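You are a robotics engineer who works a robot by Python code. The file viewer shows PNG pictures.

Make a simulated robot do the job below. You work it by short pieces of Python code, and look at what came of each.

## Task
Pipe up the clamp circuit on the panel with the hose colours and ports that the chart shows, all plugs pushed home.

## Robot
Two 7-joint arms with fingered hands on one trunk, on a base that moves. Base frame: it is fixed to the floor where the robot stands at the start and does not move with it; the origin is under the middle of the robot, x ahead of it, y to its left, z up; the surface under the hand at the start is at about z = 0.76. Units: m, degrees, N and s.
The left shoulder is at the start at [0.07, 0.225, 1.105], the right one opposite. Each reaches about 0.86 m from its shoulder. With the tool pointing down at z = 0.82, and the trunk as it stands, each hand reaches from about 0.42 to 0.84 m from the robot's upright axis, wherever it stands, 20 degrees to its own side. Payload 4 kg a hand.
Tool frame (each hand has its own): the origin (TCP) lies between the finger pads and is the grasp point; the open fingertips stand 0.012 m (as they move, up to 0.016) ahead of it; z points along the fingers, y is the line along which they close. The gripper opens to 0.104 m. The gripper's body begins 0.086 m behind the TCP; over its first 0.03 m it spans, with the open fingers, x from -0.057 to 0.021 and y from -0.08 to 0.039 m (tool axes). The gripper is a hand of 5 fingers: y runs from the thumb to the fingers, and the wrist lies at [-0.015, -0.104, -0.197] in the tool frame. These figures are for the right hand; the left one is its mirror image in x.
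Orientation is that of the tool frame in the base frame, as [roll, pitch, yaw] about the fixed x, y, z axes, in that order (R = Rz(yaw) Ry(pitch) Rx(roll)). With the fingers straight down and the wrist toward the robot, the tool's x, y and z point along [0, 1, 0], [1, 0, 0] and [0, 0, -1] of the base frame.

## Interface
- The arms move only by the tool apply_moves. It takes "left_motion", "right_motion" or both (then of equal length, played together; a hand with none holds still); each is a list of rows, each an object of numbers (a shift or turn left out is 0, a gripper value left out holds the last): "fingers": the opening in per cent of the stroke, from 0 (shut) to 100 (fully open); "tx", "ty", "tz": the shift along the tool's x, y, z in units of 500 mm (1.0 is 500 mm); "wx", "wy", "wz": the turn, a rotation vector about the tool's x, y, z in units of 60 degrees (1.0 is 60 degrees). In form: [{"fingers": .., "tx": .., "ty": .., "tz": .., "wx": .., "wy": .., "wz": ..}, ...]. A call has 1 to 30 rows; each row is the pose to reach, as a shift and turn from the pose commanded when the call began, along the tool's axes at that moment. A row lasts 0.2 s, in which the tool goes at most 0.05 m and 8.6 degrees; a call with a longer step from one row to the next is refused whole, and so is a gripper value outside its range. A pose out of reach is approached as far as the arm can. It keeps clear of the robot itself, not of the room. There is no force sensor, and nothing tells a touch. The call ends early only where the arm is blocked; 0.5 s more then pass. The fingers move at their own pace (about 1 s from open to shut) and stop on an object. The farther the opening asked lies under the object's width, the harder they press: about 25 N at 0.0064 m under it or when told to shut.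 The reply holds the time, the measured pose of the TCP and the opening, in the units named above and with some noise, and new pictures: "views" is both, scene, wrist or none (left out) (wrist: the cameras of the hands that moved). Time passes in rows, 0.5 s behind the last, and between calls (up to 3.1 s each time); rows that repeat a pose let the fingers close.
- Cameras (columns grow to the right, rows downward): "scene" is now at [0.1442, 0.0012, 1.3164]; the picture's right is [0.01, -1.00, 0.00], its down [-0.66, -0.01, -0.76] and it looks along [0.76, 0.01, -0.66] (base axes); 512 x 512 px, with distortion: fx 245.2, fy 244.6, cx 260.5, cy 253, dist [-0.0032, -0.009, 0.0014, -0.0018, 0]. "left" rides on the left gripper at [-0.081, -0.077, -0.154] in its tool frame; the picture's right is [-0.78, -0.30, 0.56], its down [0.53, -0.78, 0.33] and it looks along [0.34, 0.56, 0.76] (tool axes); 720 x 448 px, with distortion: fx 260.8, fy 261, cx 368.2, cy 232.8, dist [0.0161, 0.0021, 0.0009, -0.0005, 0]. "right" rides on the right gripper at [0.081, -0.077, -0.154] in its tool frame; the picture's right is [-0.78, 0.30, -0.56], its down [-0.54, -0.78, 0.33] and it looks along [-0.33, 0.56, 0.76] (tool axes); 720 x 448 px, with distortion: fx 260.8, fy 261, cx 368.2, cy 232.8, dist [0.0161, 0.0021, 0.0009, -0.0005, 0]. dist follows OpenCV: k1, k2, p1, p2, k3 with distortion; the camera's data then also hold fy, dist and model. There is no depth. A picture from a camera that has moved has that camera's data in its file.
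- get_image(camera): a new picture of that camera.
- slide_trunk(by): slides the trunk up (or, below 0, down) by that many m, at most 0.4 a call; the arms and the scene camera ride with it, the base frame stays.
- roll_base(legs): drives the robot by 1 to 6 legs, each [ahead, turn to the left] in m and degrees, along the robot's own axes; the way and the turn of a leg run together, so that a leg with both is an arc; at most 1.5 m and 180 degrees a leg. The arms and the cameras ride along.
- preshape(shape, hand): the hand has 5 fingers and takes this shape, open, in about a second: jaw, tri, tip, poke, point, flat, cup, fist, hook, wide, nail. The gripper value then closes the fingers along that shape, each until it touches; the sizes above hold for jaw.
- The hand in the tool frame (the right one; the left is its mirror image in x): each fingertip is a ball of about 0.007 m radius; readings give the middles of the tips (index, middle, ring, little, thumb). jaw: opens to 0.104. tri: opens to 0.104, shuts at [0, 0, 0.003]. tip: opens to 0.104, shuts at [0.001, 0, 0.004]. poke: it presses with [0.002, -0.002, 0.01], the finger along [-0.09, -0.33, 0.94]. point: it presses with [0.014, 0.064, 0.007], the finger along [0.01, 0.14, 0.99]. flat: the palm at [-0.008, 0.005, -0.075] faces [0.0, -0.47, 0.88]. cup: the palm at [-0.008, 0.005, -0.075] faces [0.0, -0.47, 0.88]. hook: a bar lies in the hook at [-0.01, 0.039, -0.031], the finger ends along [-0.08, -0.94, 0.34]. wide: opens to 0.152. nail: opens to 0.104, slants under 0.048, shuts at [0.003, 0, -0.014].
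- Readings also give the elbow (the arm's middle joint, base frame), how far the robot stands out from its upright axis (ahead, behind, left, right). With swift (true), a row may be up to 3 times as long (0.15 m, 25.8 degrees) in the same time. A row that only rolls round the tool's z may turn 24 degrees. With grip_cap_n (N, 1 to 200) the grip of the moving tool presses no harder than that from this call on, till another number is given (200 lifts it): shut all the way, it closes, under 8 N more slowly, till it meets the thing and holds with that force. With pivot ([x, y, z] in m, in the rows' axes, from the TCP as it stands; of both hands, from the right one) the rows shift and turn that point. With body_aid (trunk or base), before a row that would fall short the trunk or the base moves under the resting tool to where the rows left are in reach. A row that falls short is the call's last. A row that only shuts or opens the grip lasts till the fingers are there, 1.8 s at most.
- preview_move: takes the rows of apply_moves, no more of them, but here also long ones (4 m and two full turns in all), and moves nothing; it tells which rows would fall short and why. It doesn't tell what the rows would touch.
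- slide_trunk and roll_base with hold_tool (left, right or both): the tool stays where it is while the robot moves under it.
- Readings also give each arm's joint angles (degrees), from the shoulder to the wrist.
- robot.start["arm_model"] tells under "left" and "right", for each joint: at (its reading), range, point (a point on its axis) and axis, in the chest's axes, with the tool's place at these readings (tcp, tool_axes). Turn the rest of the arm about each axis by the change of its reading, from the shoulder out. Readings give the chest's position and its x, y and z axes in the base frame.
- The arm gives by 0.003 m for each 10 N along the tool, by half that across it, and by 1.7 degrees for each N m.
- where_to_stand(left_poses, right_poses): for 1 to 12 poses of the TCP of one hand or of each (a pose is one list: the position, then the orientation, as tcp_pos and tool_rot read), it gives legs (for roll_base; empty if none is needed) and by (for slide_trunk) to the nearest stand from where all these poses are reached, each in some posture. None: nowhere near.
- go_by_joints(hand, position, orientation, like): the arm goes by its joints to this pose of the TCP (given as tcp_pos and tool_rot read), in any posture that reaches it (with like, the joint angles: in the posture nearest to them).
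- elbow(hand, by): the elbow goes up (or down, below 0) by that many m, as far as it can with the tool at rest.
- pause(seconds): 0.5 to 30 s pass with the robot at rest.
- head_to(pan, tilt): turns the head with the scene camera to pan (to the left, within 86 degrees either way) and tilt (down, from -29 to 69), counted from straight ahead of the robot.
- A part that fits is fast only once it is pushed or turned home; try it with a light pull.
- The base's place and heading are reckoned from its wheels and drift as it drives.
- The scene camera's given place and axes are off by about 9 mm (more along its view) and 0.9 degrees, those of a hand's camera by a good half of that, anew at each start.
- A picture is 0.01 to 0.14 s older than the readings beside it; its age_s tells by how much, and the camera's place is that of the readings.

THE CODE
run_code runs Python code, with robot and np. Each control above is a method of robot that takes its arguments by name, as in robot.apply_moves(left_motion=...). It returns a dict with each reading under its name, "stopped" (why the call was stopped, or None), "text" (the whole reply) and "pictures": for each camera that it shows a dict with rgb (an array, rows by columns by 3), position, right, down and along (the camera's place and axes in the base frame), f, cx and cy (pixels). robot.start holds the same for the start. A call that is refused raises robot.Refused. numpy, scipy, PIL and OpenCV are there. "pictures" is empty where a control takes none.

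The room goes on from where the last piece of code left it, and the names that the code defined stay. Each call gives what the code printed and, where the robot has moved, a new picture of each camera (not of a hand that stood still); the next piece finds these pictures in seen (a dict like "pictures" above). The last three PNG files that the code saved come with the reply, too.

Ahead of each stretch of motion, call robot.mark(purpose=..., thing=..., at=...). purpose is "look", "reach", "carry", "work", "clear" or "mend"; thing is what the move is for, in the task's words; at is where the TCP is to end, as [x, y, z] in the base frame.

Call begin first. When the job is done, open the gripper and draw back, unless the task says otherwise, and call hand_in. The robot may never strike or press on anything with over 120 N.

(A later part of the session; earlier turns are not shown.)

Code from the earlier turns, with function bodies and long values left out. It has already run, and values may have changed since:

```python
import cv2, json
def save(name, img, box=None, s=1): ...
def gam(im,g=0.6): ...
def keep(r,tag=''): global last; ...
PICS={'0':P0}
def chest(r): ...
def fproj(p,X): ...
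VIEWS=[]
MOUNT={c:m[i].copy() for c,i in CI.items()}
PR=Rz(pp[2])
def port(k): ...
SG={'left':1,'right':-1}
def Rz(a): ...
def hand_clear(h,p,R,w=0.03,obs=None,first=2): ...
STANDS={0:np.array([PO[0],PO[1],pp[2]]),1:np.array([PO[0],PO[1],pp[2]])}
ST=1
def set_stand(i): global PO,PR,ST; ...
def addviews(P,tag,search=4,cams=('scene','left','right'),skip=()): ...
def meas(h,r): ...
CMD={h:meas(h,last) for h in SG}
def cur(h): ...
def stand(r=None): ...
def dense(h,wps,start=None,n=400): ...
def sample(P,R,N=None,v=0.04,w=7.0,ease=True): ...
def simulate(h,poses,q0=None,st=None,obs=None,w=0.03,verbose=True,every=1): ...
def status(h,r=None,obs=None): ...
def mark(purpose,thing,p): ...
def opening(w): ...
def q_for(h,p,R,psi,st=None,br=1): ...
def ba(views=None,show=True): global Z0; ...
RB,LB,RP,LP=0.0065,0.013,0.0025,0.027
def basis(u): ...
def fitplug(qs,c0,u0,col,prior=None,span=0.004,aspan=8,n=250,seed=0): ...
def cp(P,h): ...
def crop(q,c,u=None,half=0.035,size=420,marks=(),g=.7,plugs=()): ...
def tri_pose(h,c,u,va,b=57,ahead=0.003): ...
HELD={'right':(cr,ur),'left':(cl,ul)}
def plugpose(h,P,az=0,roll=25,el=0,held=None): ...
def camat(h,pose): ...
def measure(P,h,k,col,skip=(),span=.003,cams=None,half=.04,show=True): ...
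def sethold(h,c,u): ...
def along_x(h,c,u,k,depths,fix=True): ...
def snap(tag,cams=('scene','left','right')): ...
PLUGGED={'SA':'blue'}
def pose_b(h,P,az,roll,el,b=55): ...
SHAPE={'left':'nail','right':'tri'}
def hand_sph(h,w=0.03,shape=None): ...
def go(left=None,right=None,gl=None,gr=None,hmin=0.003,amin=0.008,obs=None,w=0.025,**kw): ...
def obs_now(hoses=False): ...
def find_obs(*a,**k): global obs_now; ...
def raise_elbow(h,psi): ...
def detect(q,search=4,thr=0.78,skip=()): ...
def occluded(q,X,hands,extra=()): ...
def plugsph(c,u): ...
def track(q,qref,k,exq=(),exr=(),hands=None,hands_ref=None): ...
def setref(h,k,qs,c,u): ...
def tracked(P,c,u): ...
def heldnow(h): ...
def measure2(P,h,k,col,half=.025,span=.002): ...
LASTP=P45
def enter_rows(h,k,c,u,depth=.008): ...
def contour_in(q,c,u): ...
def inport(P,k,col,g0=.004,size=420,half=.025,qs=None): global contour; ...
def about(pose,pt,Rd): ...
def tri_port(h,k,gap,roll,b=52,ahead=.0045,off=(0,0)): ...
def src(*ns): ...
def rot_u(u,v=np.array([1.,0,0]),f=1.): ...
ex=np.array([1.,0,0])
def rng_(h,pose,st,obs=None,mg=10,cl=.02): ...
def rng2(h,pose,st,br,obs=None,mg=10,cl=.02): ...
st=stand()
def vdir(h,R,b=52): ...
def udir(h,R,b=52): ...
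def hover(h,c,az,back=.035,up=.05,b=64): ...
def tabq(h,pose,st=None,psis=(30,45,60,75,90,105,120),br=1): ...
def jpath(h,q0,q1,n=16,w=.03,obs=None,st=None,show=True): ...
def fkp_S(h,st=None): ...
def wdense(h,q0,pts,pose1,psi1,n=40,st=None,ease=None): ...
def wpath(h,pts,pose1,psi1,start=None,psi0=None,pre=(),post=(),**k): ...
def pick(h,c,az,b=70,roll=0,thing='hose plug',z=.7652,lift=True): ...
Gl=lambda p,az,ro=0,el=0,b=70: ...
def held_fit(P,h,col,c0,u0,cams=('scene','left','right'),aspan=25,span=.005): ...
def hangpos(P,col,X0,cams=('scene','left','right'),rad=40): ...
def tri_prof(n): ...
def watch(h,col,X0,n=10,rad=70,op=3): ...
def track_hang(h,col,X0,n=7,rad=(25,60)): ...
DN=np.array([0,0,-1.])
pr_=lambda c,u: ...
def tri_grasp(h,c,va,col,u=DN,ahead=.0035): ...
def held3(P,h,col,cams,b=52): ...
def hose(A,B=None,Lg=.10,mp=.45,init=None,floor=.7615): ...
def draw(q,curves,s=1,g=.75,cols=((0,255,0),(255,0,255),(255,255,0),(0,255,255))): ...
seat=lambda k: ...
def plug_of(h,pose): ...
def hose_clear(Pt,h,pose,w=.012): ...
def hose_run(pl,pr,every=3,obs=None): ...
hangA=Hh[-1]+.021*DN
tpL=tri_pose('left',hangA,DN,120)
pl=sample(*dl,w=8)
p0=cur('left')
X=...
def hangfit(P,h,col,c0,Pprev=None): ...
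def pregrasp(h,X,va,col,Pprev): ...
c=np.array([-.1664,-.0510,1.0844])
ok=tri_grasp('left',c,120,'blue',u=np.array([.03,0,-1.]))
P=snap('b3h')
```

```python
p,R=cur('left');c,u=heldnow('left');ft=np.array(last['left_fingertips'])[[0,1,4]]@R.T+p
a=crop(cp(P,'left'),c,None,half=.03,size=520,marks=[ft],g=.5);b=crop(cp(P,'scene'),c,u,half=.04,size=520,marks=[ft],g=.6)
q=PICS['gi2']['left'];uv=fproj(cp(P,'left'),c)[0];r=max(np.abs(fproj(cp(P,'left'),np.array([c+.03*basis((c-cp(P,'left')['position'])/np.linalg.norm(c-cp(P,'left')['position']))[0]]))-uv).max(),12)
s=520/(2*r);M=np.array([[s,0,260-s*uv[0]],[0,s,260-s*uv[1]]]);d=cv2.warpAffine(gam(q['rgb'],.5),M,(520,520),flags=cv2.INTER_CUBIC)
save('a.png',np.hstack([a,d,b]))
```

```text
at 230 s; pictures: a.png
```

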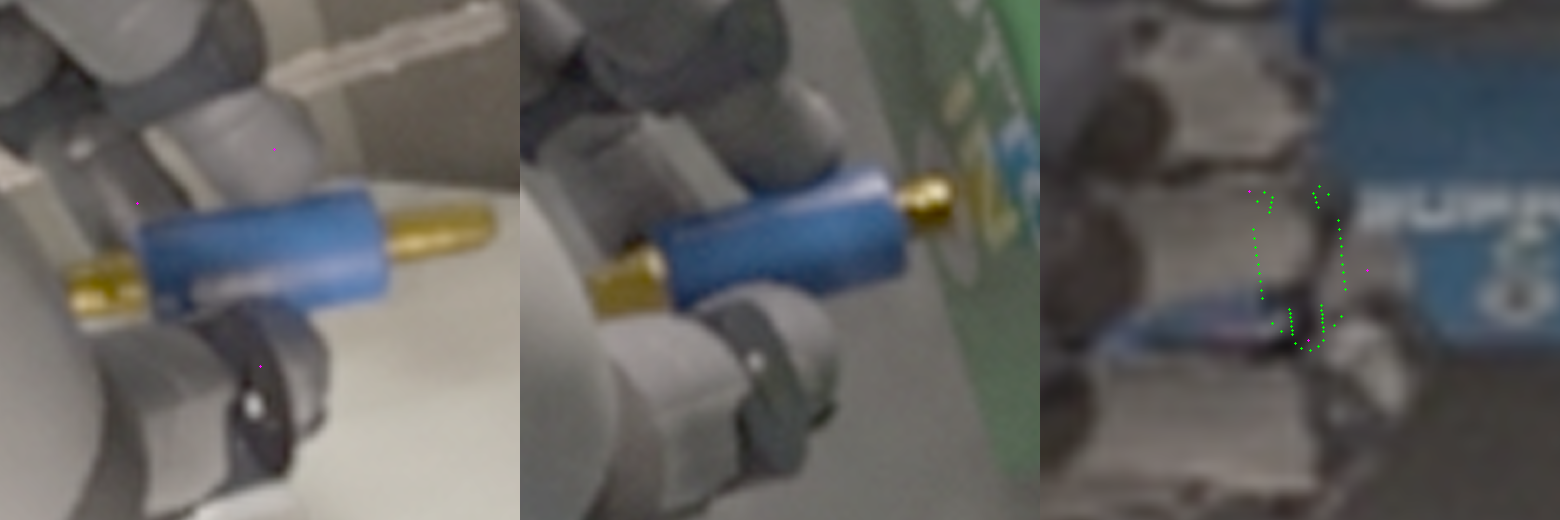

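```python
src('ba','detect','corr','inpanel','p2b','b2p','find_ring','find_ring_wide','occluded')
print(len(VIEWS),[(v['tag'],v['cam'],v['st']) for v in VIEWS],MOUNT)
for hd in(-18,-20,-23):
    st2=(st[0],st[1],hd,1.305);print(hd,[rng_(h,plugpose(h,port(k)-[LB,0,0],0,ro),st2) for h,k,ro in(('left','SC',25),('right','FI',25),('left','SD',10),('right','GA',25),('left','Y',25),('right','FO',10))])
```

```text
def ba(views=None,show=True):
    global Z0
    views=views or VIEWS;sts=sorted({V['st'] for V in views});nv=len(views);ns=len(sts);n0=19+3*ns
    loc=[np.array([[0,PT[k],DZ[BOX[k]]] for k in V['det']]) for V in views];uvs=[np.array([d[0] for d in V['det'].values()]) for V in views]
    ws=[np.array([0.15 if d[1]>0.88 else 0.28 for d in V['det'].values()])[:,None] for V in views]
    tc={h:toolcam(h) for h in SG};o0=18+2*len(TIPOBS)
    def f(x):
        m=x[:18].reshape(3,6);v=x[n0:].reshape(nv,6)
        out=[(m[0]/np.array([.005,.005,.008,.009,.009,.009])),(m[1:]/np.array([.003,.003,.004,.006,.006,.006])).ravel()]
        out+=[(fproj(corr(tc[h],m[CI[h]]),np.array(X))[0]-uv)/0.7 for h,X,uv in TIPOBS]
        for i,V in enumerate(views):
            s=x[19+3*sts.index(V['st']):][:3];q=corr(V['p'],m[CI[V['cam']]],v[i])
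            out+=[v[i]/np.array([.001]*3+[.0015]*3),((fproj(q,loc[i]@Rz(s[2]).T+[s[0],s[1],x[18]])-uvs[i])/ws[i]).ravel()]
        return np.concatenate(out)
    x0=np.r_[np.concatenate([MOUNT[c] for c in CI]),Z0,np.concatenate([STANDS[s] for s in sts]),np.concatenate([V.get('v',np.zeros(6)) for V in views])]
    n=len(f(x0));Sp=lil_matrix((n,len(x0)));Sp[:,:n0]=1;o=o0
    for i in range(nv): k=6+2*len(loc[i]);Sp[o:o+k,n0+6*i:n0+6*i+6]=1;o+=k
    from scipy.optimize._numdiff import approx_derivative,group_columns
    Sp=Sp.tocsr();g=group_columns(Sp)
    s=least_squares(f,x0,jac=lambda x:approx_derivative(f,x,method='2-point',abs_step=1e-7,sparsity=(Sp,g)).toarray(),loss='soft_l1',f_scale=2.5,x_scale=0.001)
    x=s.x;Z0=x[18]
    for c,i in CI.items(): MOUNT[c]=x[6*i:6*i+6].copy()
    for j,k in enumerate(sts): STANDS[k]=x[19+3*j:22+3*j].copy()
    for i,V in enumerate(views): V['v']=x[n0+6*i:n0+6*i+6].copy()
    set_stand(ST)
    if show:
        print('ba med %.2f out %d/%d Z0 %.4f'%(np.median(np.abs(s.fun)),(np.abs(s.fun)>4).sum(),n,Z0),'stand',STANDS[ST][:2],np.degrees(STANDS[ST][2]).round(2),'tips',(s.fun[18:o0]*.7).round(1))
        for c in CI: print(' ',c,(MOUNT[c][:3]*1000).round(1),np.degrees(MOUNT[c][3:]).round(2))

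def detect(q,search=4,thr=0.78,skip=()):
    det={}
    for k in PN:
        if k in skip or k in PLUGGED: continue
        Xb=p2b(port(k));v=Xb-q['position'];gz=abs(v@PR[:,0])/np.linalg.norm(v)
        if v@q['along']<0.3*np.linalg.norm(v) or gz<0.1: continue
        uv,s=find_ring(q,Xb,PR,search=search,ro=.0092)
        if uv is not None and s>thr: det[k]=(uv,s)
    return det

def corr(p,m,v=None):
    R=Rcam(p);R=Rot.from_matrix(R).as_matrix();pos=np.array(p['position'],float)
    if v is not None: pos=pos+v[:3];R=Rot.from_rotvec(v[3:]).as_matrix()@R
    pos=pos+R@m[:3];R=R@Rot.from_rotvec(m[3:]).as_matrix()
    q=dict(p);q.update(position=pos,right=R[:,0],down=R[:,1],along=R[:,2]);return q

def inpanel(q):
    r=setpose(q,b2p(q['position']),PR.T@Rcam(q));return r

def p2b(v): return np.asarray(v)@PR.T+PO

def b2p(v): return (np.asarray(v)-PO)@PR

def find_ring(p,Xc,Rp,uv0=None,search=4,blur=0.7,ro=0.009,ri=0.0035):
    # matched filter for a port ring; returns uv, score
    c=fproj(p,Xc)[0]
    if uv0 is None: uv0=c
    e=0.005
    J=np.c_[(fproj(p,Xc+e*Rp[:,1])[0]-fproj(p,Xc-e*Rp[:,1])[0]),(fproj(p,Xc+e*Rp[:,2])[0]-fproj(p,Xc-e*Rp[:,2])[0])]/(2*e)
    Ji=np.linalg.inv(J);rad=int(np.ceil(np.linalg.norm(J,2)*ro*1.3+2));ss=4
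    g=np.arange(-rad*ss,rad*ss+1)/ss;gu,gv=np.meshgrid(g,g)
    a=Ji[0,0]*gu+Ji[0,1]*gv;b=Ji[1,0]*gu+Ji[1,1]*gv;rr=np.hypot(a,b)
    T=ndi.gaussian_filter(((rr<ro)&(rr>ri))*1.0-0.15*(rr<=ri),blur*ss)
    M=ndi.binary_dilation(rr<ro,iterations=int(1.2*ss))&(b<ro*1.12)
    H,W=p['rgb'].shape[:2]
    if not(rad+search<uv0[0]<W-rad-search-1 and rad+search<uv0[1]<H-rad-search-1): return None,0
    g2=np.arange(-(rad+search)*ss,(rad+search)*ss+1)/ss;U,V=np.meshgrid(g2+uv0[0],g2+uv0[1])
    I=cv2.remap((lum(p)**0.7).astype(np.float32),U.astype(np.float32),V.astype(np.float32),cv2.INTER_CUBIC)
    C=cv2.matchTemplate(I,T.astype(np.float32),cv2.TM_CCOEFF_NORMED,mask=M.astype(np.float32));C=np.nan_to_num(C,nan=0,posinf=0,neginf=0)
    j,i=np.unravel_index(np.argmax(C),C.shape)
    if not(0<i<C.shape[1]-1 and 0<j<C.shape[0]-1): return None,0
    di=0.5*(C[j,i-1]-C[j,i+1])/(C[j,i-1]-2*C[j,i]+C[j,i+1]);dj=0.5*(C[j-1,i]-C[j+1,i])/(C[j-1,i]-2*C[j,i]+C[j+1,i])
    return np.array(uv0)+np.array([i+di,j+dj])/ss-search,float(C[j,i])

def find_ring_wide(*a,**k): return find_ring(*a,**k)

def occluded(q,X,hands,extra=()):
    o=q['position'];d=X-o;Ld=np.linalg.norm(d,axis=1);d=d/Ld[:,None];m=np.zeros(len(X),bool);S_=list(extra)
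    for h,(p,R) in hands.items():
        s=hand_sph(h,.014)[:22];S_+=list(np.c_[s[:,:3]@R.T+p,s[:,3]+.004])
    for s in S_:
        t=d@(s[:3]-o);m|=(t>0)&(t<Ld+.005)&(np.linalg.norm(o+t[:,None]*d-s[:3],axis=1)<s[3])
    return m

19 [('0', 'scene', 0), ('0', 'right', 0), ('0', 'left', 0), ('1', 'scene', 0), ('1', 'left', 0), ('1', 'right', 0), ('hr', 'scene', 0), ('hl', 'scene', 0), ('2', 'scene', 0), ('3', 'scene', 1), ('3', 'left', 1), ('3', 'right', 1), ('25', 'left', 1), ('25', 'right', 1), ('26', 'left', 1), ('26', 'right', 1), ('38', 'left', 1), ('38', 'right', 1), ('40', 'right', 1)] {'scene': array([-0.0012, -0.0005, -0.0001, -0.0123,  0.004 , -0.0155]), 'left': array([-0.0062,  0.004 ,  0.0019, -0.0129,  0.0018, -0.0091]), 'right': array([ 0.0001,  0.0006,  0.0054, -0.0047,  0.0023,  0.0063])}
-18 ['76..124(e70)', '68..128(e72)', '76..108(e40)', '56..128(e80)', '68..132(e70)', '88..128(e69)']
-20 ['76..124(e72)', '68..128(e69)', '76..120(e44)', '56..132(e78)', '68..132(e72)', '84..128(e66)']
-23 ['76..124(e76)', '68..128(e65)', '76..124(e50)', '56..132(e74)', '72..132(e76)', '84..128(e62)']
at 230 s; pictures: none, as the robot has not moved
```

```python
def newstand(tag,search=7):
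    i=max(STANDS)+1;STANDS[i]=STANDS[ST].copy();set_stand(i)
    for h in SG: CMD[h]=meas(h,last)
    P=snap(tag);addviews(P,tag,search=search)
    if any(V['st']==i for V in VIEWS): ba()
    print('stand',np.round(stand(),3));return P
def turn(legs,purpose,thing,h='left',**kw):
    r0=last;c,Rc=chest(last);p=CMD[h][0]-c;pos=c.copy();Rr_=np.eye(3)
    for a,t in legs:
        pos=pos+Rz(np.radians(t/2))@Rr_@Rc@np.array([a,0,0]);Rr_=Rz(np.radians(t))@Rr_
    robot.mark(purpose=purpose,thing=thing,at=[round(float(v),3) for v in pos+Rr_@p])
    r=keep(robot.roll_base(legs=legs,**kw));print(r['stopped'],r['robot x, y, heading'],r['left_grip_width'],r['right_grip_width'],r['time'])
turn([[0,-21]],'carry','second blue hose')
P=newstand('st2');status('left');status('right')
```

```text
None [0.0875, 0.0818, -36.0] 0.0059 0.0072 231.6
st2 scene 10; st2 left 0; st2 right 6; ba med 0.21 out 2/584 Z0 0.8476 stand [ 0.6983 -0.059 ] -14.72 tips [ 1.7 -0.  -2.2  0.1 -1.9 -0.1  0.7  0.9]
  scene [-1.3 -0.6 -0.1] [-0.7   0.25 -0.88]
  left [-6.2  4.1  1.9] [-0.73  0.1  -0.51]
  right [0.1 0.6 5.4] [-0.28  0.13  0.37]
stand [ -0.626  -0.02  -21.1     1.305]
left at [-0.2099 -0.2096  1.0906] err [0. 0. 0.] [-0. -0.  0.] q [ 62.  41. -72. 108. -62.  49.  54.] psi 74 arm 106 cyl w 0.0059 z 1.305 t 231.6
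right at [-0.1566 -0.2188  1.5055] err [0. 0. 0.] [ 0.  0. -0.] q [ 148.   36. -104.  104.  -74.   59.   -6.] psi 115 arm 447 chart w 0.0072 z 1.305 t 231.6
at 232 s; pictures: scene, right, left
```

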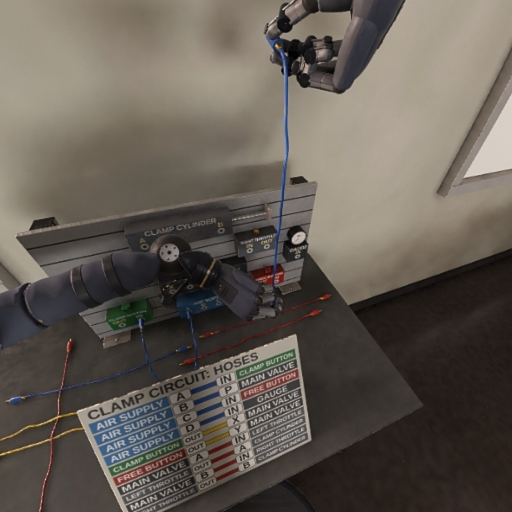

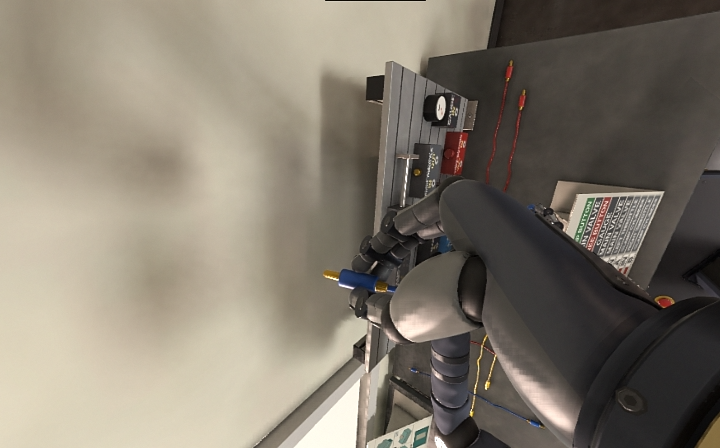

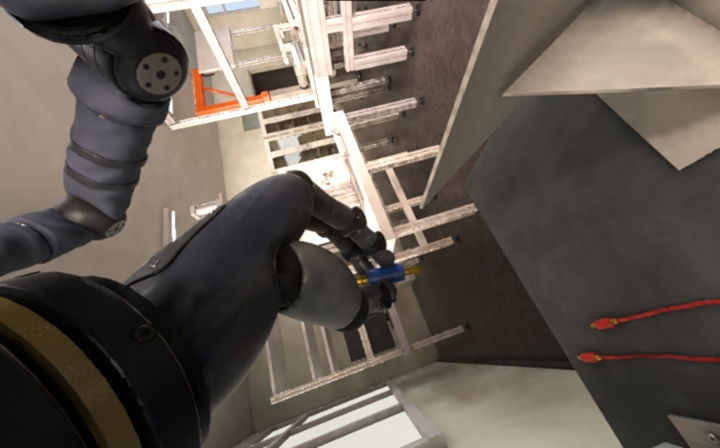

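```python
def preins(h,k,roll,d=.014): return plugpose(h,port(k)-[LP+d,0,0],0,roll)
def obspose(h,k,other_pose,opsi=100,near=None,**kw):
    o='left' if h=='right' else 'right';return find_obs(h,k,(other_pose,q_for(o,*other_pose,opsi)),near=near,**kw)
tl=preins('left','SC',25);tr=preins('right','FI',25)
print(hand_clear('left',*tl,.013,obs_now(True),first=0));tabq('left',tl,psis=(75,90,105))
ob=obspose('right','SC',tl,near=tr,n=4000,span=.3)
dl=wpath('left',[[-.13,-.14,1.06],[-.085,-.115,.95],[-.066,-.118,.87]],tl,98,psi0=98)
dr=wpath('right',[[-.15,-.28,1.3],[-.14,-.32,1.05]],ob,110)
n=max(len(sample(*dl)),len(sample(*dr)));pl,pr=sample(*dl,N=n),sample(*dr,N=n);print(n)
q0=q_for('left',*cur('left'),98)
simulate('left',pl,q0=q0,obs=obs_now(),every=3);simulate('right',pr,obs=obs_now(),every=3);_=hose_run(pl,pr,2)
```

```text
(np.float64(0.03285587552553863), 'sup', np.int64(0))
  psi 75 [  55.   16.  -91.   78. -153.   93.   26.] arm 33 Ez 1.119
  psi 90 [  62.   15. -103.   78. -144.   89.   33.] arm 37 Ez 1.151
  psi 105 [  72.   12. -118.   78. -132.   82.   41.] arm 39 Ez 1.194
279 P [-0.099 -0.269  0.82 ] az 27 roll 30 el 7 | d 0.27 elev 39 graze 27 uv [134. 354.] hand 34 arm 52 sep 95 q [  55.   29.  -96.   79. -150.   35.  -37.]
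20
0 [-0.204 -0.204  1.09 ] q [  90.   42. -106.  108.  -32.   34.   32.] psi 100 mg 41 arm 104 hand 57 chart step 2
3 [-0.162 -0.165  1.08 ] q [  92.   46. -105.  107.  -49.   42.   33.] psi 100 mg 42 arm 97 hand 67 chart step 6
6 [-0.127 -0.138  1.058] q [  93.   45. -105.  106.  -66.   50.   34.] psi 100 mg 42 arm 97 hand 44 cyl step 6
9 [-0.103 -0.122  1.01 ] q [  90.   40. -105.  103.  -84.   59.   36.] psi 100 mg 42 arm 91 hand 26 cyl step 6
12 [-0.085 -0.115  0.95 ] q [  84.   32. -107.   98. -102.   67.   37.] psi 100 mg 40 arm 97 hand 25 cyl step 6
15 [-0.073 -0.117  0.894] q [  77.   23. -110.   91. -119.   76.   38.] psi 100 mg 37 arm 94 hand 51 cyl step 6
18 [-0.052 -0.118  0.854] q [  71.   14. -114.   80. -133.   83.   39.] psi 100 mg 31 arm 42 hand 35 chart step 4
19 [-0.047 -0.117  0.85 ] q [  70.   13. -114.   78. -135.   84.   39.] psi 100 mg 29 arm 39 hand 34 chart step 2
0 [-0.156 -0.223  1.493] q [ 149.   37. -106.  106.  -75.   57.   -7.] psi 116 mg 21 arm 169 hand 320 cyl step 2
3 [-0.153 -0.257  1.392] q [ 145.   41. -114.  117.  -86.   52.   -7.] psi 116 mg 25 arm 191 hand 235 cyl step 4
6 [-0.149 -0.285  1.278] q [ 136.   44. -123.  122. -100.   46.   -8.] psi 116 mg 24 arm 221 hand 159 cyl step 5
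9 [-0.146 -0.309  1.163] q [ 123.   45. -128.  121. -114.   40.   -7.] psi 116 mg 19 arm 254 hand 135 cyl step 5
12 [-0.14  -0.32   1.046] q [ 106.   44. -129.  113. -128.   35.   -7.] psi 116 mg 18 arm 205 hand 107 chart step 6
15 [-0.124 -0.305  0.931] q [  88.   36. -126.  100. -143.   31.   -5.] psi 116 mg 21 arm 118 hand 78 chart step 6
18 [-0.102 -0.274  0.832] q [  75.   24. -126.   82. -155.   27.   -5.] psi 116 mg 9 arm 58 hand 44 chart step 5
19 [-0.099 -0.269  0.82 ] q [  71.   24. -122.   79. -155.   27.  -10.] psi 112 mg 9 arm 53 hand 34 table step 5
0 dist 0.413 ends 0.382 low 1.105 xmin -0.231 clear L 6 R 18 room 97 chart
2 dist 0.357 ends 0.329 low 1.100 xmin -0.273 clear L 7 R 13 room 109 chart
4 dist 0.307 ends 0.283 low 1.087 xmin -0.283 clear L 9 R 13 room 120 chart
6 dist 0.266 ends 0.249 low 1.070 xmin -0.282 clear L 11 R 13 room 91 chart
8 dist 0.246 ends 0.235 low 1.040 xmin -0.275 clear L 12 R 15 room 43 chart
10 dist 0.240 ends 0.233 low 0.997 xmin -0.265 clear L 13 R 17 room -5 chart
12 dist 0.229 ends 0.227 low 0.948 xmin -0.257 clear L 14 R 18 room 34 chart
14 dist 0.206 ends 0.208 low 0.883 xmin -0.250 clear L 14 R 19 room 48 gus2
16 dist 0.178 ends 0.184 low 0.817 xmin -0.240 clear L 14 R 19 room 44 gus2
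18 dist 0.159 ends 0.167 low 0.765 xmin -0.224 clear L 13 R 19 room -1 chartbase
19 dist 0.156 ends 0.165 low 0.761 xmin -0.224 clear L 12 R 19 room -1 chartbase
at 232 s; pictures: none, as the robot has not moved
```

```python
def viewof(h,pose,k):
    q=camat(h,pose);K=port(k)-[.01,0,0];v=q['position']-K;d=np.linalg.norm(v);uv=fproj(q,K)[0]
    return d,np.degrees(np.arctan2(v[2],abs(v[1]))),np.degrees(np.arcsin(-v[0]/d)),uv
for P_,az,ro,el in [([-.08,-.30,.86],20,45,0),([-.08,-.30,.86],30,45,0),([-.09,-.29,.85],25,50,0),([-.09,-.28,.85],30,45,5),([-.07,-.28,.86],25,55,0),([-.10,-.28,.86],35,50,0),([-.07,-.3,.87],15,60,0),([-.07,-.3,.87],20,60,10)]:
    ps=pose_b('right',P_,az,ro,el,52);d,e,g,uv=viewof('right',ps,'SC')
    print(P_,az,ro,el,'d %.2f elev %.0f graze %.0f'%(d,e,g),uv.round(),'hand %.0f'%(hand_clear('right',*ps,.013,obs_now(),first=0)[0]*1e3),q_for('right',*ps,108).round(),rng_('right',ps,stand()))
```

```text
[-0.08, -0.3, 0.86] 20 45 0 d 0.32 elev 36 graze 14 [212. 390.] hand 61 [  74.   28. -114.   74. -106.   27.  -47.] 16..128(e74)
[-0.08, -0.3, 0.86] 30 45 0 d 0.32 elev 36 graze 12 [193. 359.] hand 56 [  73.   27. -113.   69.  -87.   27.  -75.] 8..128(e69)
[-0.09, -0.29, 0.85] 25 50 0 d 0.31 elev 33 graze 14 [199. 359.] hand 66 [  72.   28. -113.   70.  -86.   26.  -69.] 4..128(e70)
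[-0.09, -0.28, 0.85] 30 45 5 d 0.31 elev 35 graze 16 [200. 336.] hand 66 [  71.   28. -114.   72.  -95.   20.  -68.] 0..120(e72)
[-0.07, -0.28, 0.86] 25 55 0 d 0.31 elev 33 graze 9 [236. 350.] hand 39 [  72.   24. -112.   63.  -69.   29.  -83.] 0..132(e63)
[-0.1, -0.28, 0.86] 35 50 0 d 0.31 elev 36 graze 13 [189. 309.] hand 60 [  73.   27. -113.   69.  -74.   29.  -89.] 0..128(e69)
[-0.07, -0.3, 0.87] 15 60 0 d 0.34 elev 30 graze 10 [267. 365.] hand 53 [  72.   28. -112.   67.  -70.   27.  -72.] 0..128(e67)
[-0.07, -0.3, 0.87] 20 60 10 d 0.35 elev 29 graze 12 [271. 342.] hand 50 [  69.   29. -111.   64.  -48.   20. -103.] -16..132(e64)
at 232 s; pictures: none, as the robot has not moved
```

```python
ob=pose_b('right',[-.12,-.28,.858],28,45,0,52);print(viewof('right',ob,'SC'))
dl=wpath('left',[[-.125,-.13,1.07],[-.085,-.10,.96],[-.066,-.115,.875]],tl,98,psi0=98)
dr=wpath('right',[[-.125,-.31,1.3],[-.10,-.37,1.06],[-.105,-.335,.92]],ob,106)
n=max(len(sample(*dl)),len(sample(*dr)));pl,pr=sample(*dl,N=n),sample(*dr,N=n);print(n)
simulate('left',pl,q0=q0,obs=obs_now(),every=5);simulate('right',pr,obs=obs_now(),every=5);_=hose_run(pl,pr,2)
```

```text
(np.float64(0.3124081831750515), np.float64(37.96976380268042), np.float64(19.841733822021915), array([173.8123, 322.7519]))
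20
0 [-0.203 -0.203  1.09 ] q [  90.   42. -106.  108.  -32.   34.   32.] psi 100 mg 41 arm 104 hand 57 chart step 2
5 [-0.134 -0.137  1.075] q [  94.   47. -105.  108.  -60.   47.   34.] psi 100 mg 42 arm 101 hand 53 cyl step 6
10 [-0.094 -0.103  0.997] q [  89.   41. -106.  104.  -91.   62.   36.] psi 100 mg 41 arm 92 hand 24 cyl step 6
15 [-0.073 -0.111  0.897] q [  78.   24. -110.   93. -119.   76.   38.] psi 100 mg 37 arm 97 hand 49 cyl step 5
19 [-0.047 -0.117  0.85 ] q [  70.   13. -114.   78. -135.   84.   39.] psi 100 mg 29 arm 39 hand 34 chart step 2
0 [-0.154 -0.225  1.494] q [ 149.   37. -106.  105.  -74.   57.   -7.] psi 116 mg 21 arm 171 hand 320 cyl step 3
5 [-0.129 -0.3    1.328] q [ 140.   42. -122.  112.  -81.   47.  -20.] psi 116 mg 25 arm 236 hand 172 cyl step 3
10 [-0.105 -0.359  1.143] q [ 118.   44. -128.  104.  -90.   37.  -32.] psi 116 mg 19 arm 295 hand 106 ga step 5
15 [-0.103 -0.348  0.952] q [  91.   38. -124.   89.  -99.   27.  -42.] psi 116 mg 23 arm 179 hand 85 ga step 5
19 [-0.12  -0.28   0.858] q [  79.   29. -124.   82. -105.   21.  -48.] psi 116 mg 23 arm 101 hand 69 table step 1
0 dist 0.414 ends 0.383 low 1.106 xmin -0.228 clear L 7 R 19 room 97 chart
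2 dist 0.363 ends 0.336 low 1.102 xmin -0.261 clear L 7 R 14 room 112 chart
4 dist 0.320 ends 0.297 low 1.093 xmin -0.265 clear L 9 R 14 room 127 chart
6 dist 0.288 ends 0.272 low 1.081 xmin -0.258 clear L 11 R 15 room 114 chart
8 dist 0.282 ends 0.272 low 1.052 xmin -0.243 clear L 13 R 17 room 77 chart
10 dist 0.292 ends 0.285 low 1.005 xmin -0.224 clear L 15 R 20 room 41 chart
12 dist 0.288 ends 0.285 low 0.960 xmin -0.215 clear L 15 R 22 room 57 chart
14 dist 0.259 ends 0.260 low 0.912 xmin -0.221 clear L 15 R 21 room 86 chart
16 dist 0.218 ends 0.224 low 0.844 xmin -0.228 clear L 14 R 21 room 61 gus2
18 dist 0.179 ends 0.187 low 0.788 xmin -0.231 clear L 13 R 21 room 20 chartbase
19 dist 0.172 ends 0.180 low 0.777 xmin -0.231 clear L 13 R 21 room 9 chartbase
at 232 s; pictures: none, as the robot has not moved
```

```python
mark('carry','blue hose plug to air supply C',tl[0])
raise_elbow('left',100)
ok=go(left=pl,right=pr,gl=0,gr=0)
P=snap('sc1');c,u,im,qs=measure(P,'left','SC','blue');save('a.png',im)
```

```text
elbow by 0.107
left at [-0.2099 -0.2096  1.0906] err [ 0.8 -0.4 -0.1] [-0.  -0.1 -0. ] q [  89.   41. -105.  107.  -31.   34.   32.] psi 100 arm 105 cyl w 0.0065 z 1.307 t 232.9
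left at [-0.0473 -0.1175  0.8501] err [ 0.9 -1.2 -0.1] [ 0.  -0.1 -0.1] q [  76.    9. -124.   78. -127.   79.   44.] psi 111 arm 40 chart w 0.0080 z 1.305 t 237.4
right at [-0.12  -0.28   0.858] err [ 0.4  1.2 -0.2] [-0.2 -0.2  0. ] q [  79.   29. -124.   82. -106.   21.  -47.] psi 116 arm 99 chart w 0.0069 z 1.305 t 237.4
left MA P MB SB SC SD shift [ 0.2  0.7 -1.2] [ 0.07 -0.21 -0.13] res 0.33
right SB SC SD FO FI shift [ 0.4  0.5 -1.1] [-0.02  0.02  0.06] res 0.09
tip-port mm [-13.1  -0.8   3.6] az -1.9 el 7.7 vs held [ 0.9 -0.8  3.6] [50.0, 38.0]
at 237 s; pictures: scene, right, left, a.png
```

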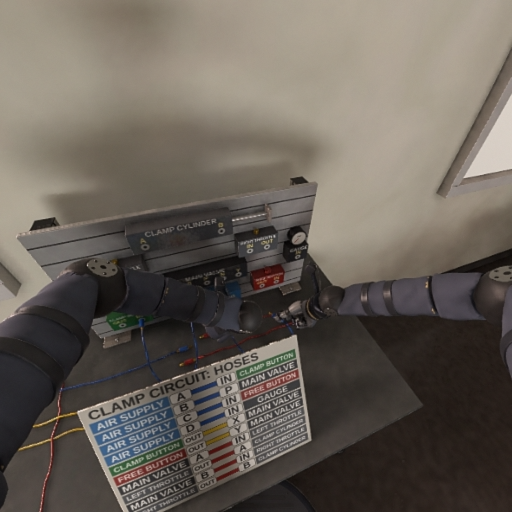

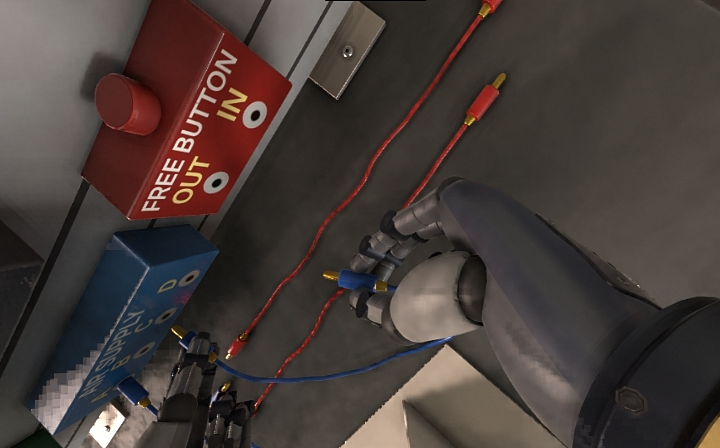

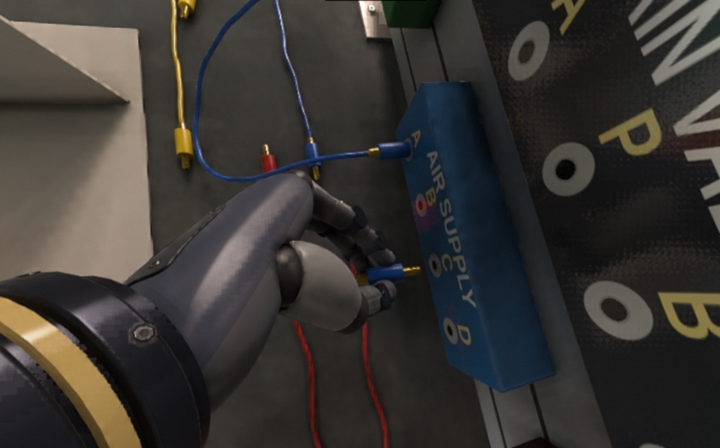

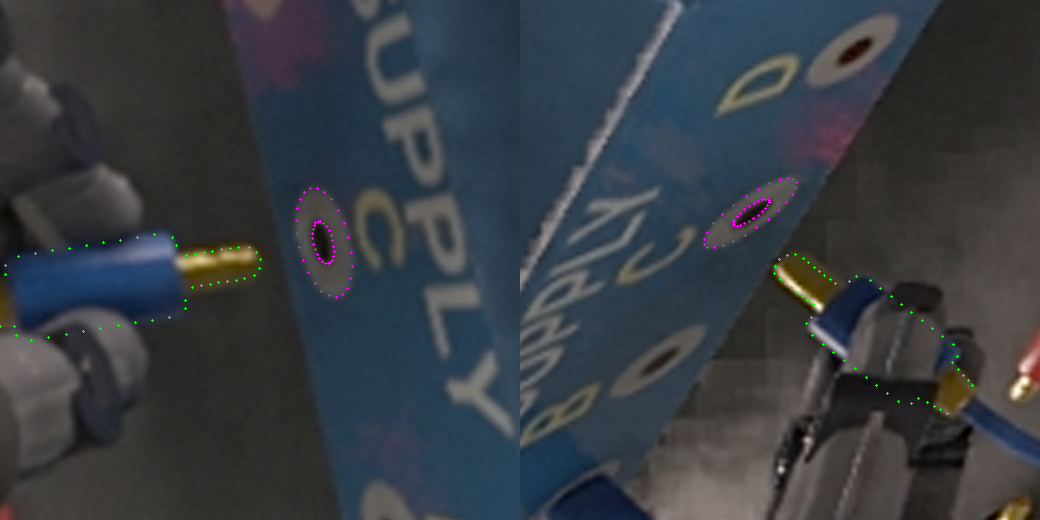

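```python
def level(h,k,c,u,d=.004,roll=None):
    sethold(h,c,u);p1=about(cur(h),c+LP*u,rot_u(u))
    if roll is not None: p1=plugpose(h,c,0,roll)
    tgt=(port(k)-[d+LP,0,0]-p1[1]@HELD[h][0],p1[1]);rows=sample(*dense(h,[tgt]),v=.006,w=3,N=3,ease=False)
    return go(**{h:rows,'g'+h[0]:0})
def near(h,k,col,tag='n',skip=None):
    global LASTP
    P=snap(tag);c,u,im,qs=measure(P,h,k,col,skip=(k,) if skip is None else skip,span=.002,half=.03);LASTP=P;setref(h,k,qs,c,u);save('a.png',im);return c,u
mark('work','push blue plug home in air supply C',plugpose('left',port('SC')-[LB,0,0],0,25)[0])
ok=level('left','SC',c,u)
c,u=near('left','SC','blue')
```

```text
left at [-0.0381 -0.1178  0.851 ] err [ 1.4 -1.  -0. ] [ 0.1 -0.1 -0.2] q [  75.   11. -117.   74. -121.   79.   33.] psi 106 arm 76 chart w 0.0080 z 1.302 t 238.3
left P MB SD shift [ 0.3  0.8 -1.1] [ 0.01 -0.07 -0.02] res 0.08
right SB SD FO FI shift [ 0.6  1.  -1.2] [-0.05 -0.    0.03] res 0.22
tip-port mm [-3.7 -0.2  0.1] az 0.1 el -0.5 vs held [ 0.3 -0.2  0.1] [49.0, 38.0]
at 238 s; pictures: scene, left, a.png
```

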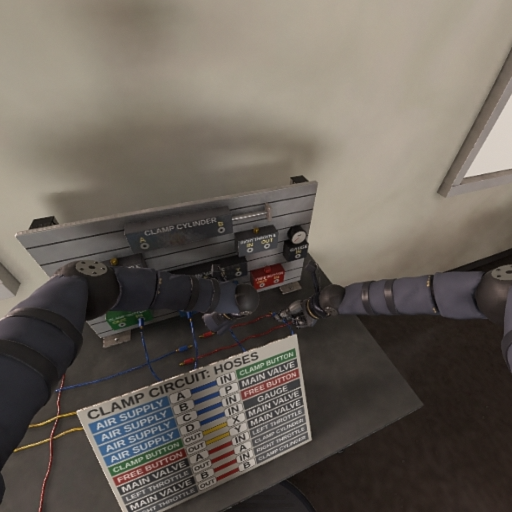

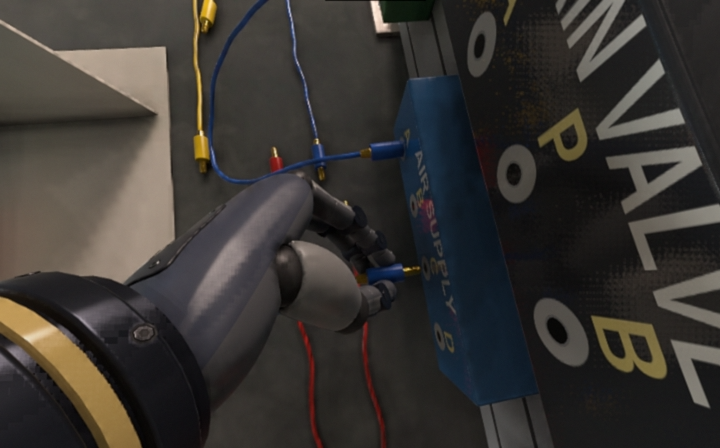

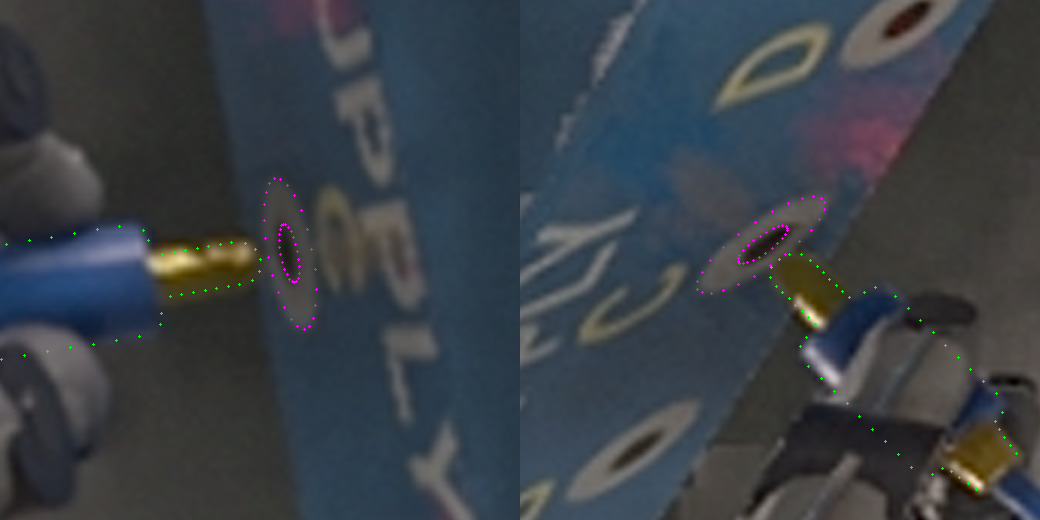

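```python
def enter(h,k,col,c,u,depth=.009):
    sethold(h,c,u);rows=along_x(h,c,u,k,[-.002,.0005,.003,.006,depth])
    ok=go(**{h:rows,'g'+h[0]:0},grip_cap_n=9,hmin=0)
    P=snap('e');c,u,im=inport(P,k,col,g0=.0155-depth);save('a.png',im);return c,u
c,u=enter('left','SC','blue',c,u)
```

```text
left at [-0.0254 -0.1176  0.8509] err [-1.6 -0.5 -0.5] [ 0.1 -0.1 -0.2] q [  75.   11. -117.   72. -121.   78.   31.] psi 107 arm 83 chart w 0.0076 z 1.302 t 239.7
track [-1.4  0.3 -0.3] ncc 0.92
track [ 0.2 -0.1  0.4] ncc 0.96
SC gap 9.2 az -0.0 el 0.2 centre off [ 0.1 -0.1] [33.0, 25.0]
at 240 s; pictures: scene, left, a.png
```

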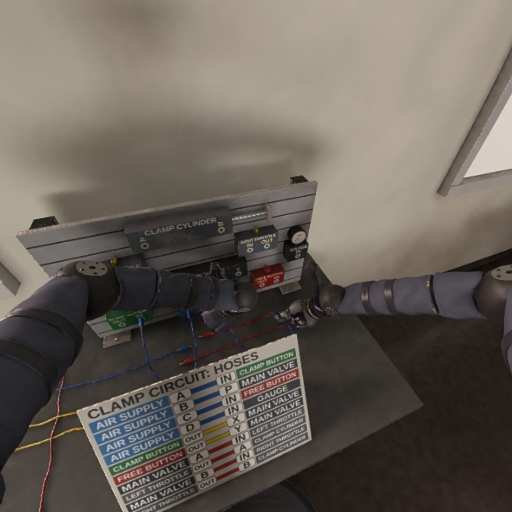

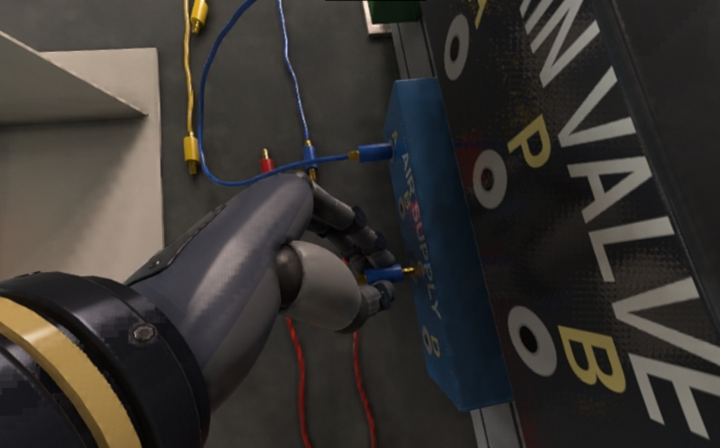

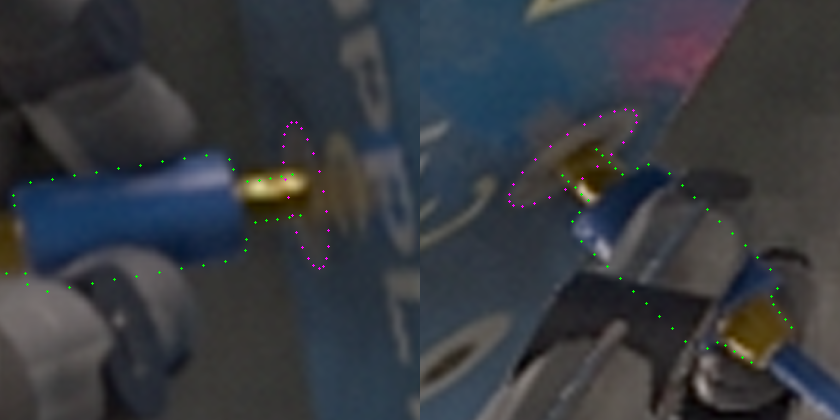

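```python
def push(h,k,col,d,dy=0,dz=0,cap=14,g0=.004,n=3):
    p,R=cur(h);rows=[(p+np.array([d,dy,dz])*f,R) for f in np.arange(1,n+1)/n]
    ok=go(**{h:rows,'g'+h[0]:0},grip_cap_n=cap,hmin=-.006)
    P=snap('e');c,u,im=inport(P,k,col,g0=g0);save('a.png',im);return c,u
c,u=push('left','SC','blue',.005)
```

```text
left at [-0.0204 -0.1176  0.8509] err [-3.5 -0.7  0. ] [ 0.1 -0.1 -0.3] q [  75.   11. -117.   71. -121.   78.   30.] psi 107 arm 86 chart w 0.0065 z 1.302 t 240.5
track [ 0.2  0.3 -0.2] ncc 0.89
track [ 0.3 -0.1  0.5] ncc 0.95
SC gap 5.2 az 0.1 el -0.7 centre off [-0.   0.3] [24.0, 16.0]
at 241 s; pictures: scene, left, a.png
```

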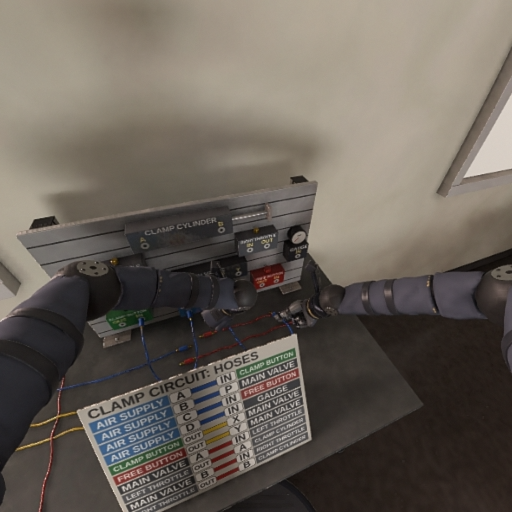

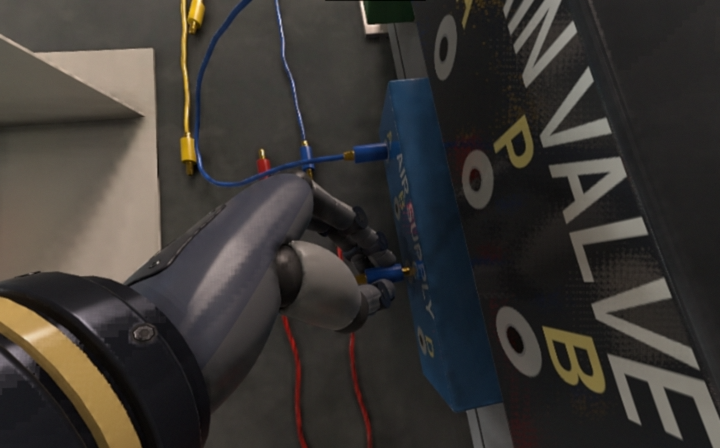

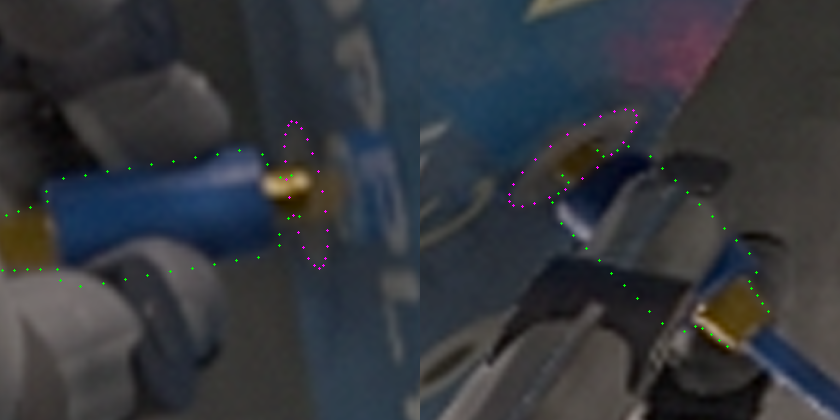

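```python
c,u=push('left','SC','blue',.007,g0=.001)
```

```text
left at [-0.0134 -0.1176  0.8509] err [-7.3 -0.1 -1.1] [ 0.1  0.2 -0.3] q [  75.   11. -117.   70. -120.   77.   29.] psi 107 arm 88 chart w 0.0059 z 1.301 t 241.4
track [-0.1  0.   0.3] ncc 0.87
track [-0.2 -0.1  0.5] ncc 0.94
SC gap 3.2 az -0.2 el -0.2 centre off [0.1 0. ] [18.0, 18.0]
at 241 s; pictures: scene, left, a.png
```

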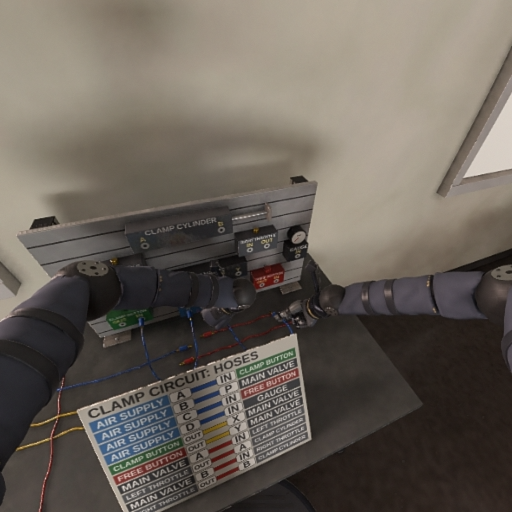

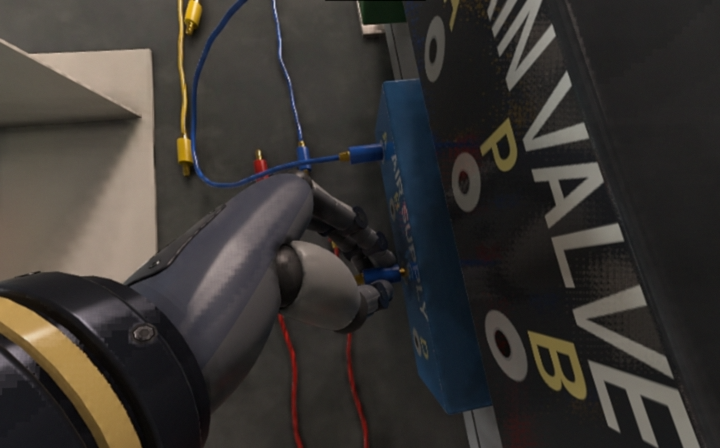

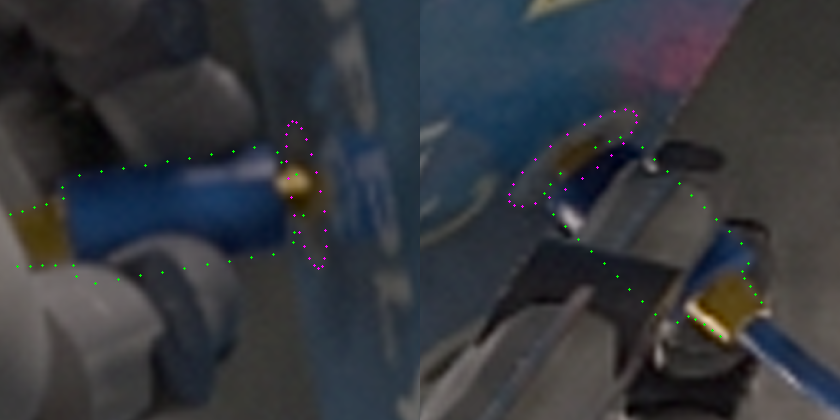

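```python
v=vdir('left',cur('left')[1],56);print(v)
c,u=push('left','SC','blue',0,-.002*v[1],-.002*v[2],g0=.001,n=2)
```

```text
[-0.0214  0.4123  0.9108]
left at [-0.0134 -0.1184  0.8491] err [-4.1  0.5  0.8] [ 0.  -0.2 -0.3] q [  74.   11. -117.   70. -120.   77.   29.] psi 107 arm 90 chart w 0.0055 z 1.301 t 242.1
track [-0.2 -0.7  0.2] ncc 0.86
track [ 0.1 -0.   0.6] ncc 0.93
SC gap -0.3 az 1.1 el 2.0 centre off [-0.3 -0.5] [13.0, 18.0]
at 242 s; pictures: scene, a.png
```

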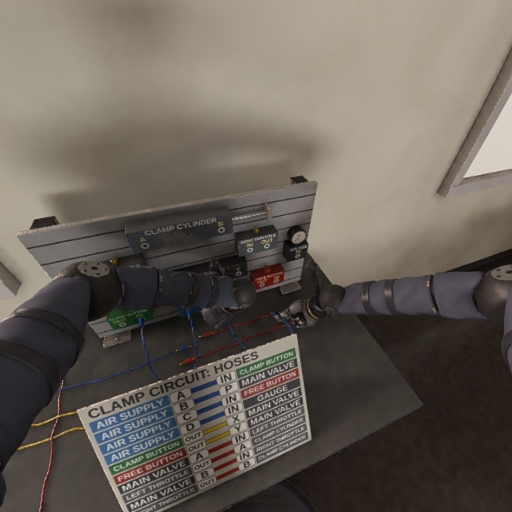

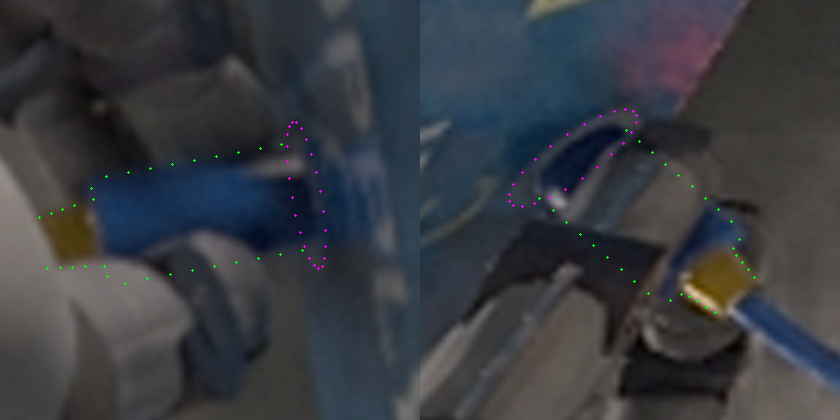

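```python
def errx(h): pm,Rm=meas(h,last);return PR.T@(pm-CMD[h][0])
def pull(h,k,col,back,up=0.):
    p,R=cur(h);v=vdir(h,R,54);v[0]=0;d=-back*ex+up*v;mark('work','light pull on the plug',p+d)
    ok=go(**{h:[(p+d*f,R) for f in(.45,.8,1)],'g'+h[0]:0},hmin=-.006)
    P=snap('e');c,u,im=inport(P,k,col,g0=.001);save('a.png',im);return c,u
c,u=pull('left','SC','blue',.0098,.0025)
```

```text
left at [-0.0232 -0.1174  0.8514] err [ 3.7 -0.8 -0.7] [ 0.1 -0.5 -0.2] q [  75.   11. -117.   71. -121.   78.   31.] psi 107 arm 89 chart w 0.0048 z 1.302 t 243.0
track [ 0.1 -0.1  0.2] ncc 0.86
track [ 0.4 -0.2 -0.2] ncc 0.93
SC gap -0.6 az 1.0 el -1.0 centre off [-0.3  0.3] [14.0, 13.0]
at 243 s; pictures: scene, a.png
```

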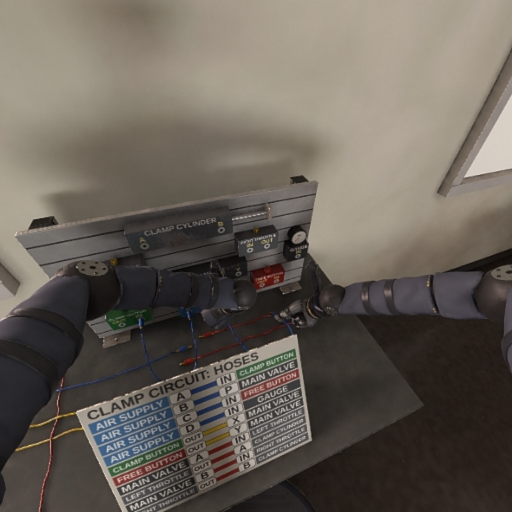

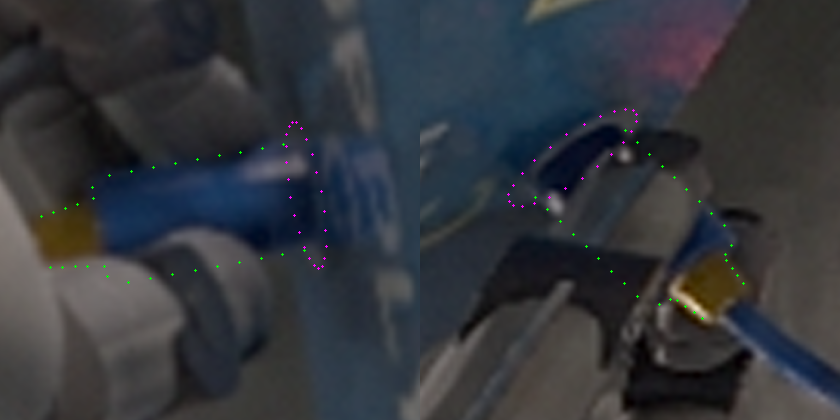

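```python
PLUGGED['SC']='blue'
HOSES={'SA-GI':hose(seat('SA'),seat('GI'))}
def hclear(h,poses,w=.028,hs=None):
    hs=list(HOSES.values()) if hs is None else hs;Pt=np.vstack([np.vstack([x,(x[1:]+x[:-1])/2]) for x in hs]);S_=hand_sph(h,w);o=[]
    for p,R in poses: o.append(int((np.linalg.norm(Pt[:,None]-(S_[:,:3]@R.T+p)[None],axis=2)-S_[:,3][None]-.002).min()*1e3))
    return o
def rel_rows(h,fwd=.0028,up=.028,back=.01):
    p,R=cur(h);n0=(p+fwd*ex,R);return n0,(n0[0]+up*vdir(h,R,54)-back*ex,R)
def show_obs(h,k,cands,hs):
    for P_,az,ro,el in cands:
        ps=pose_b(h,port(k)+np.array(P_)*[1,SG[h],1],-SG[h]*az,ro,el,52);d,e,g,uv=viewof(h,ps,k);qq=q_for(h,*ps,105)
        print(P_,az,ro,el,'d %.2f elev %.0f graze %.0f'%(d,e,g),uv.round(),'hand %.0f hose %d'%(hand_clear(h,*ps,.028,obs_now(),first=0)[0]*1e3,hclear(h,[ps],hs=hs)[0]),None if qq is None else qq.round(),rng_(h,ps,stand()))
tr=preins('right','FI',25)
Hn=hose(seat('SC'),plug_of('right',tr))
show_obs('left','FI',[([-.12,.16,.02],28,45,0),([-.12,.16,.03],30,50,0),([-.11,.18,.03],28,50,0),([-.12,.18,.02],35,55,0),([-.10,.2,.03],25,55,0)],[Hn,HOSES['SA-GI']])
```

```text
[-0.12, 0.16, 0.02] 28 45 0 d 0.32 elev 40 graze 20 [554. 311.] hand 21 hose 43 [  79.   27. -119.  106. -146.   59.   34.] 76..124(e106)
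[-0.12, 0.16, 0.03] 30 50 0 d 0.33 elev 39 graze 18 [540. 295.] hand 31 hose 51 [  79.   31. -119.  108. -146.   53.   32.] 64..124(e108)
[-0.11, 0.18, 0.03] 28 50 0 d 0.35 elev 36 graze 16 [538. 319.] hand 37 hose 46 [  79.   34. -118.  109. -147.   53.   32.] 64..124(e109)
[-0.12, 0.18, 0.02] 35 55 0 d 0.34 elev 33 graze 15 [557. 291.] hand 37 hose 39 [  76.   38. -118.  108. -148.   42.   25.] 68..120(e108)
[-0.1, 0.2, 0.03] 25 55 0 d 0.36 elev 32 graze 13 [523. 337.] hand 43 hose 43 [  77.   39. -117.  110. -149.   48.   34.] 64..120(e110)
at 243 s; pictures: none, as the robot has not moved
```

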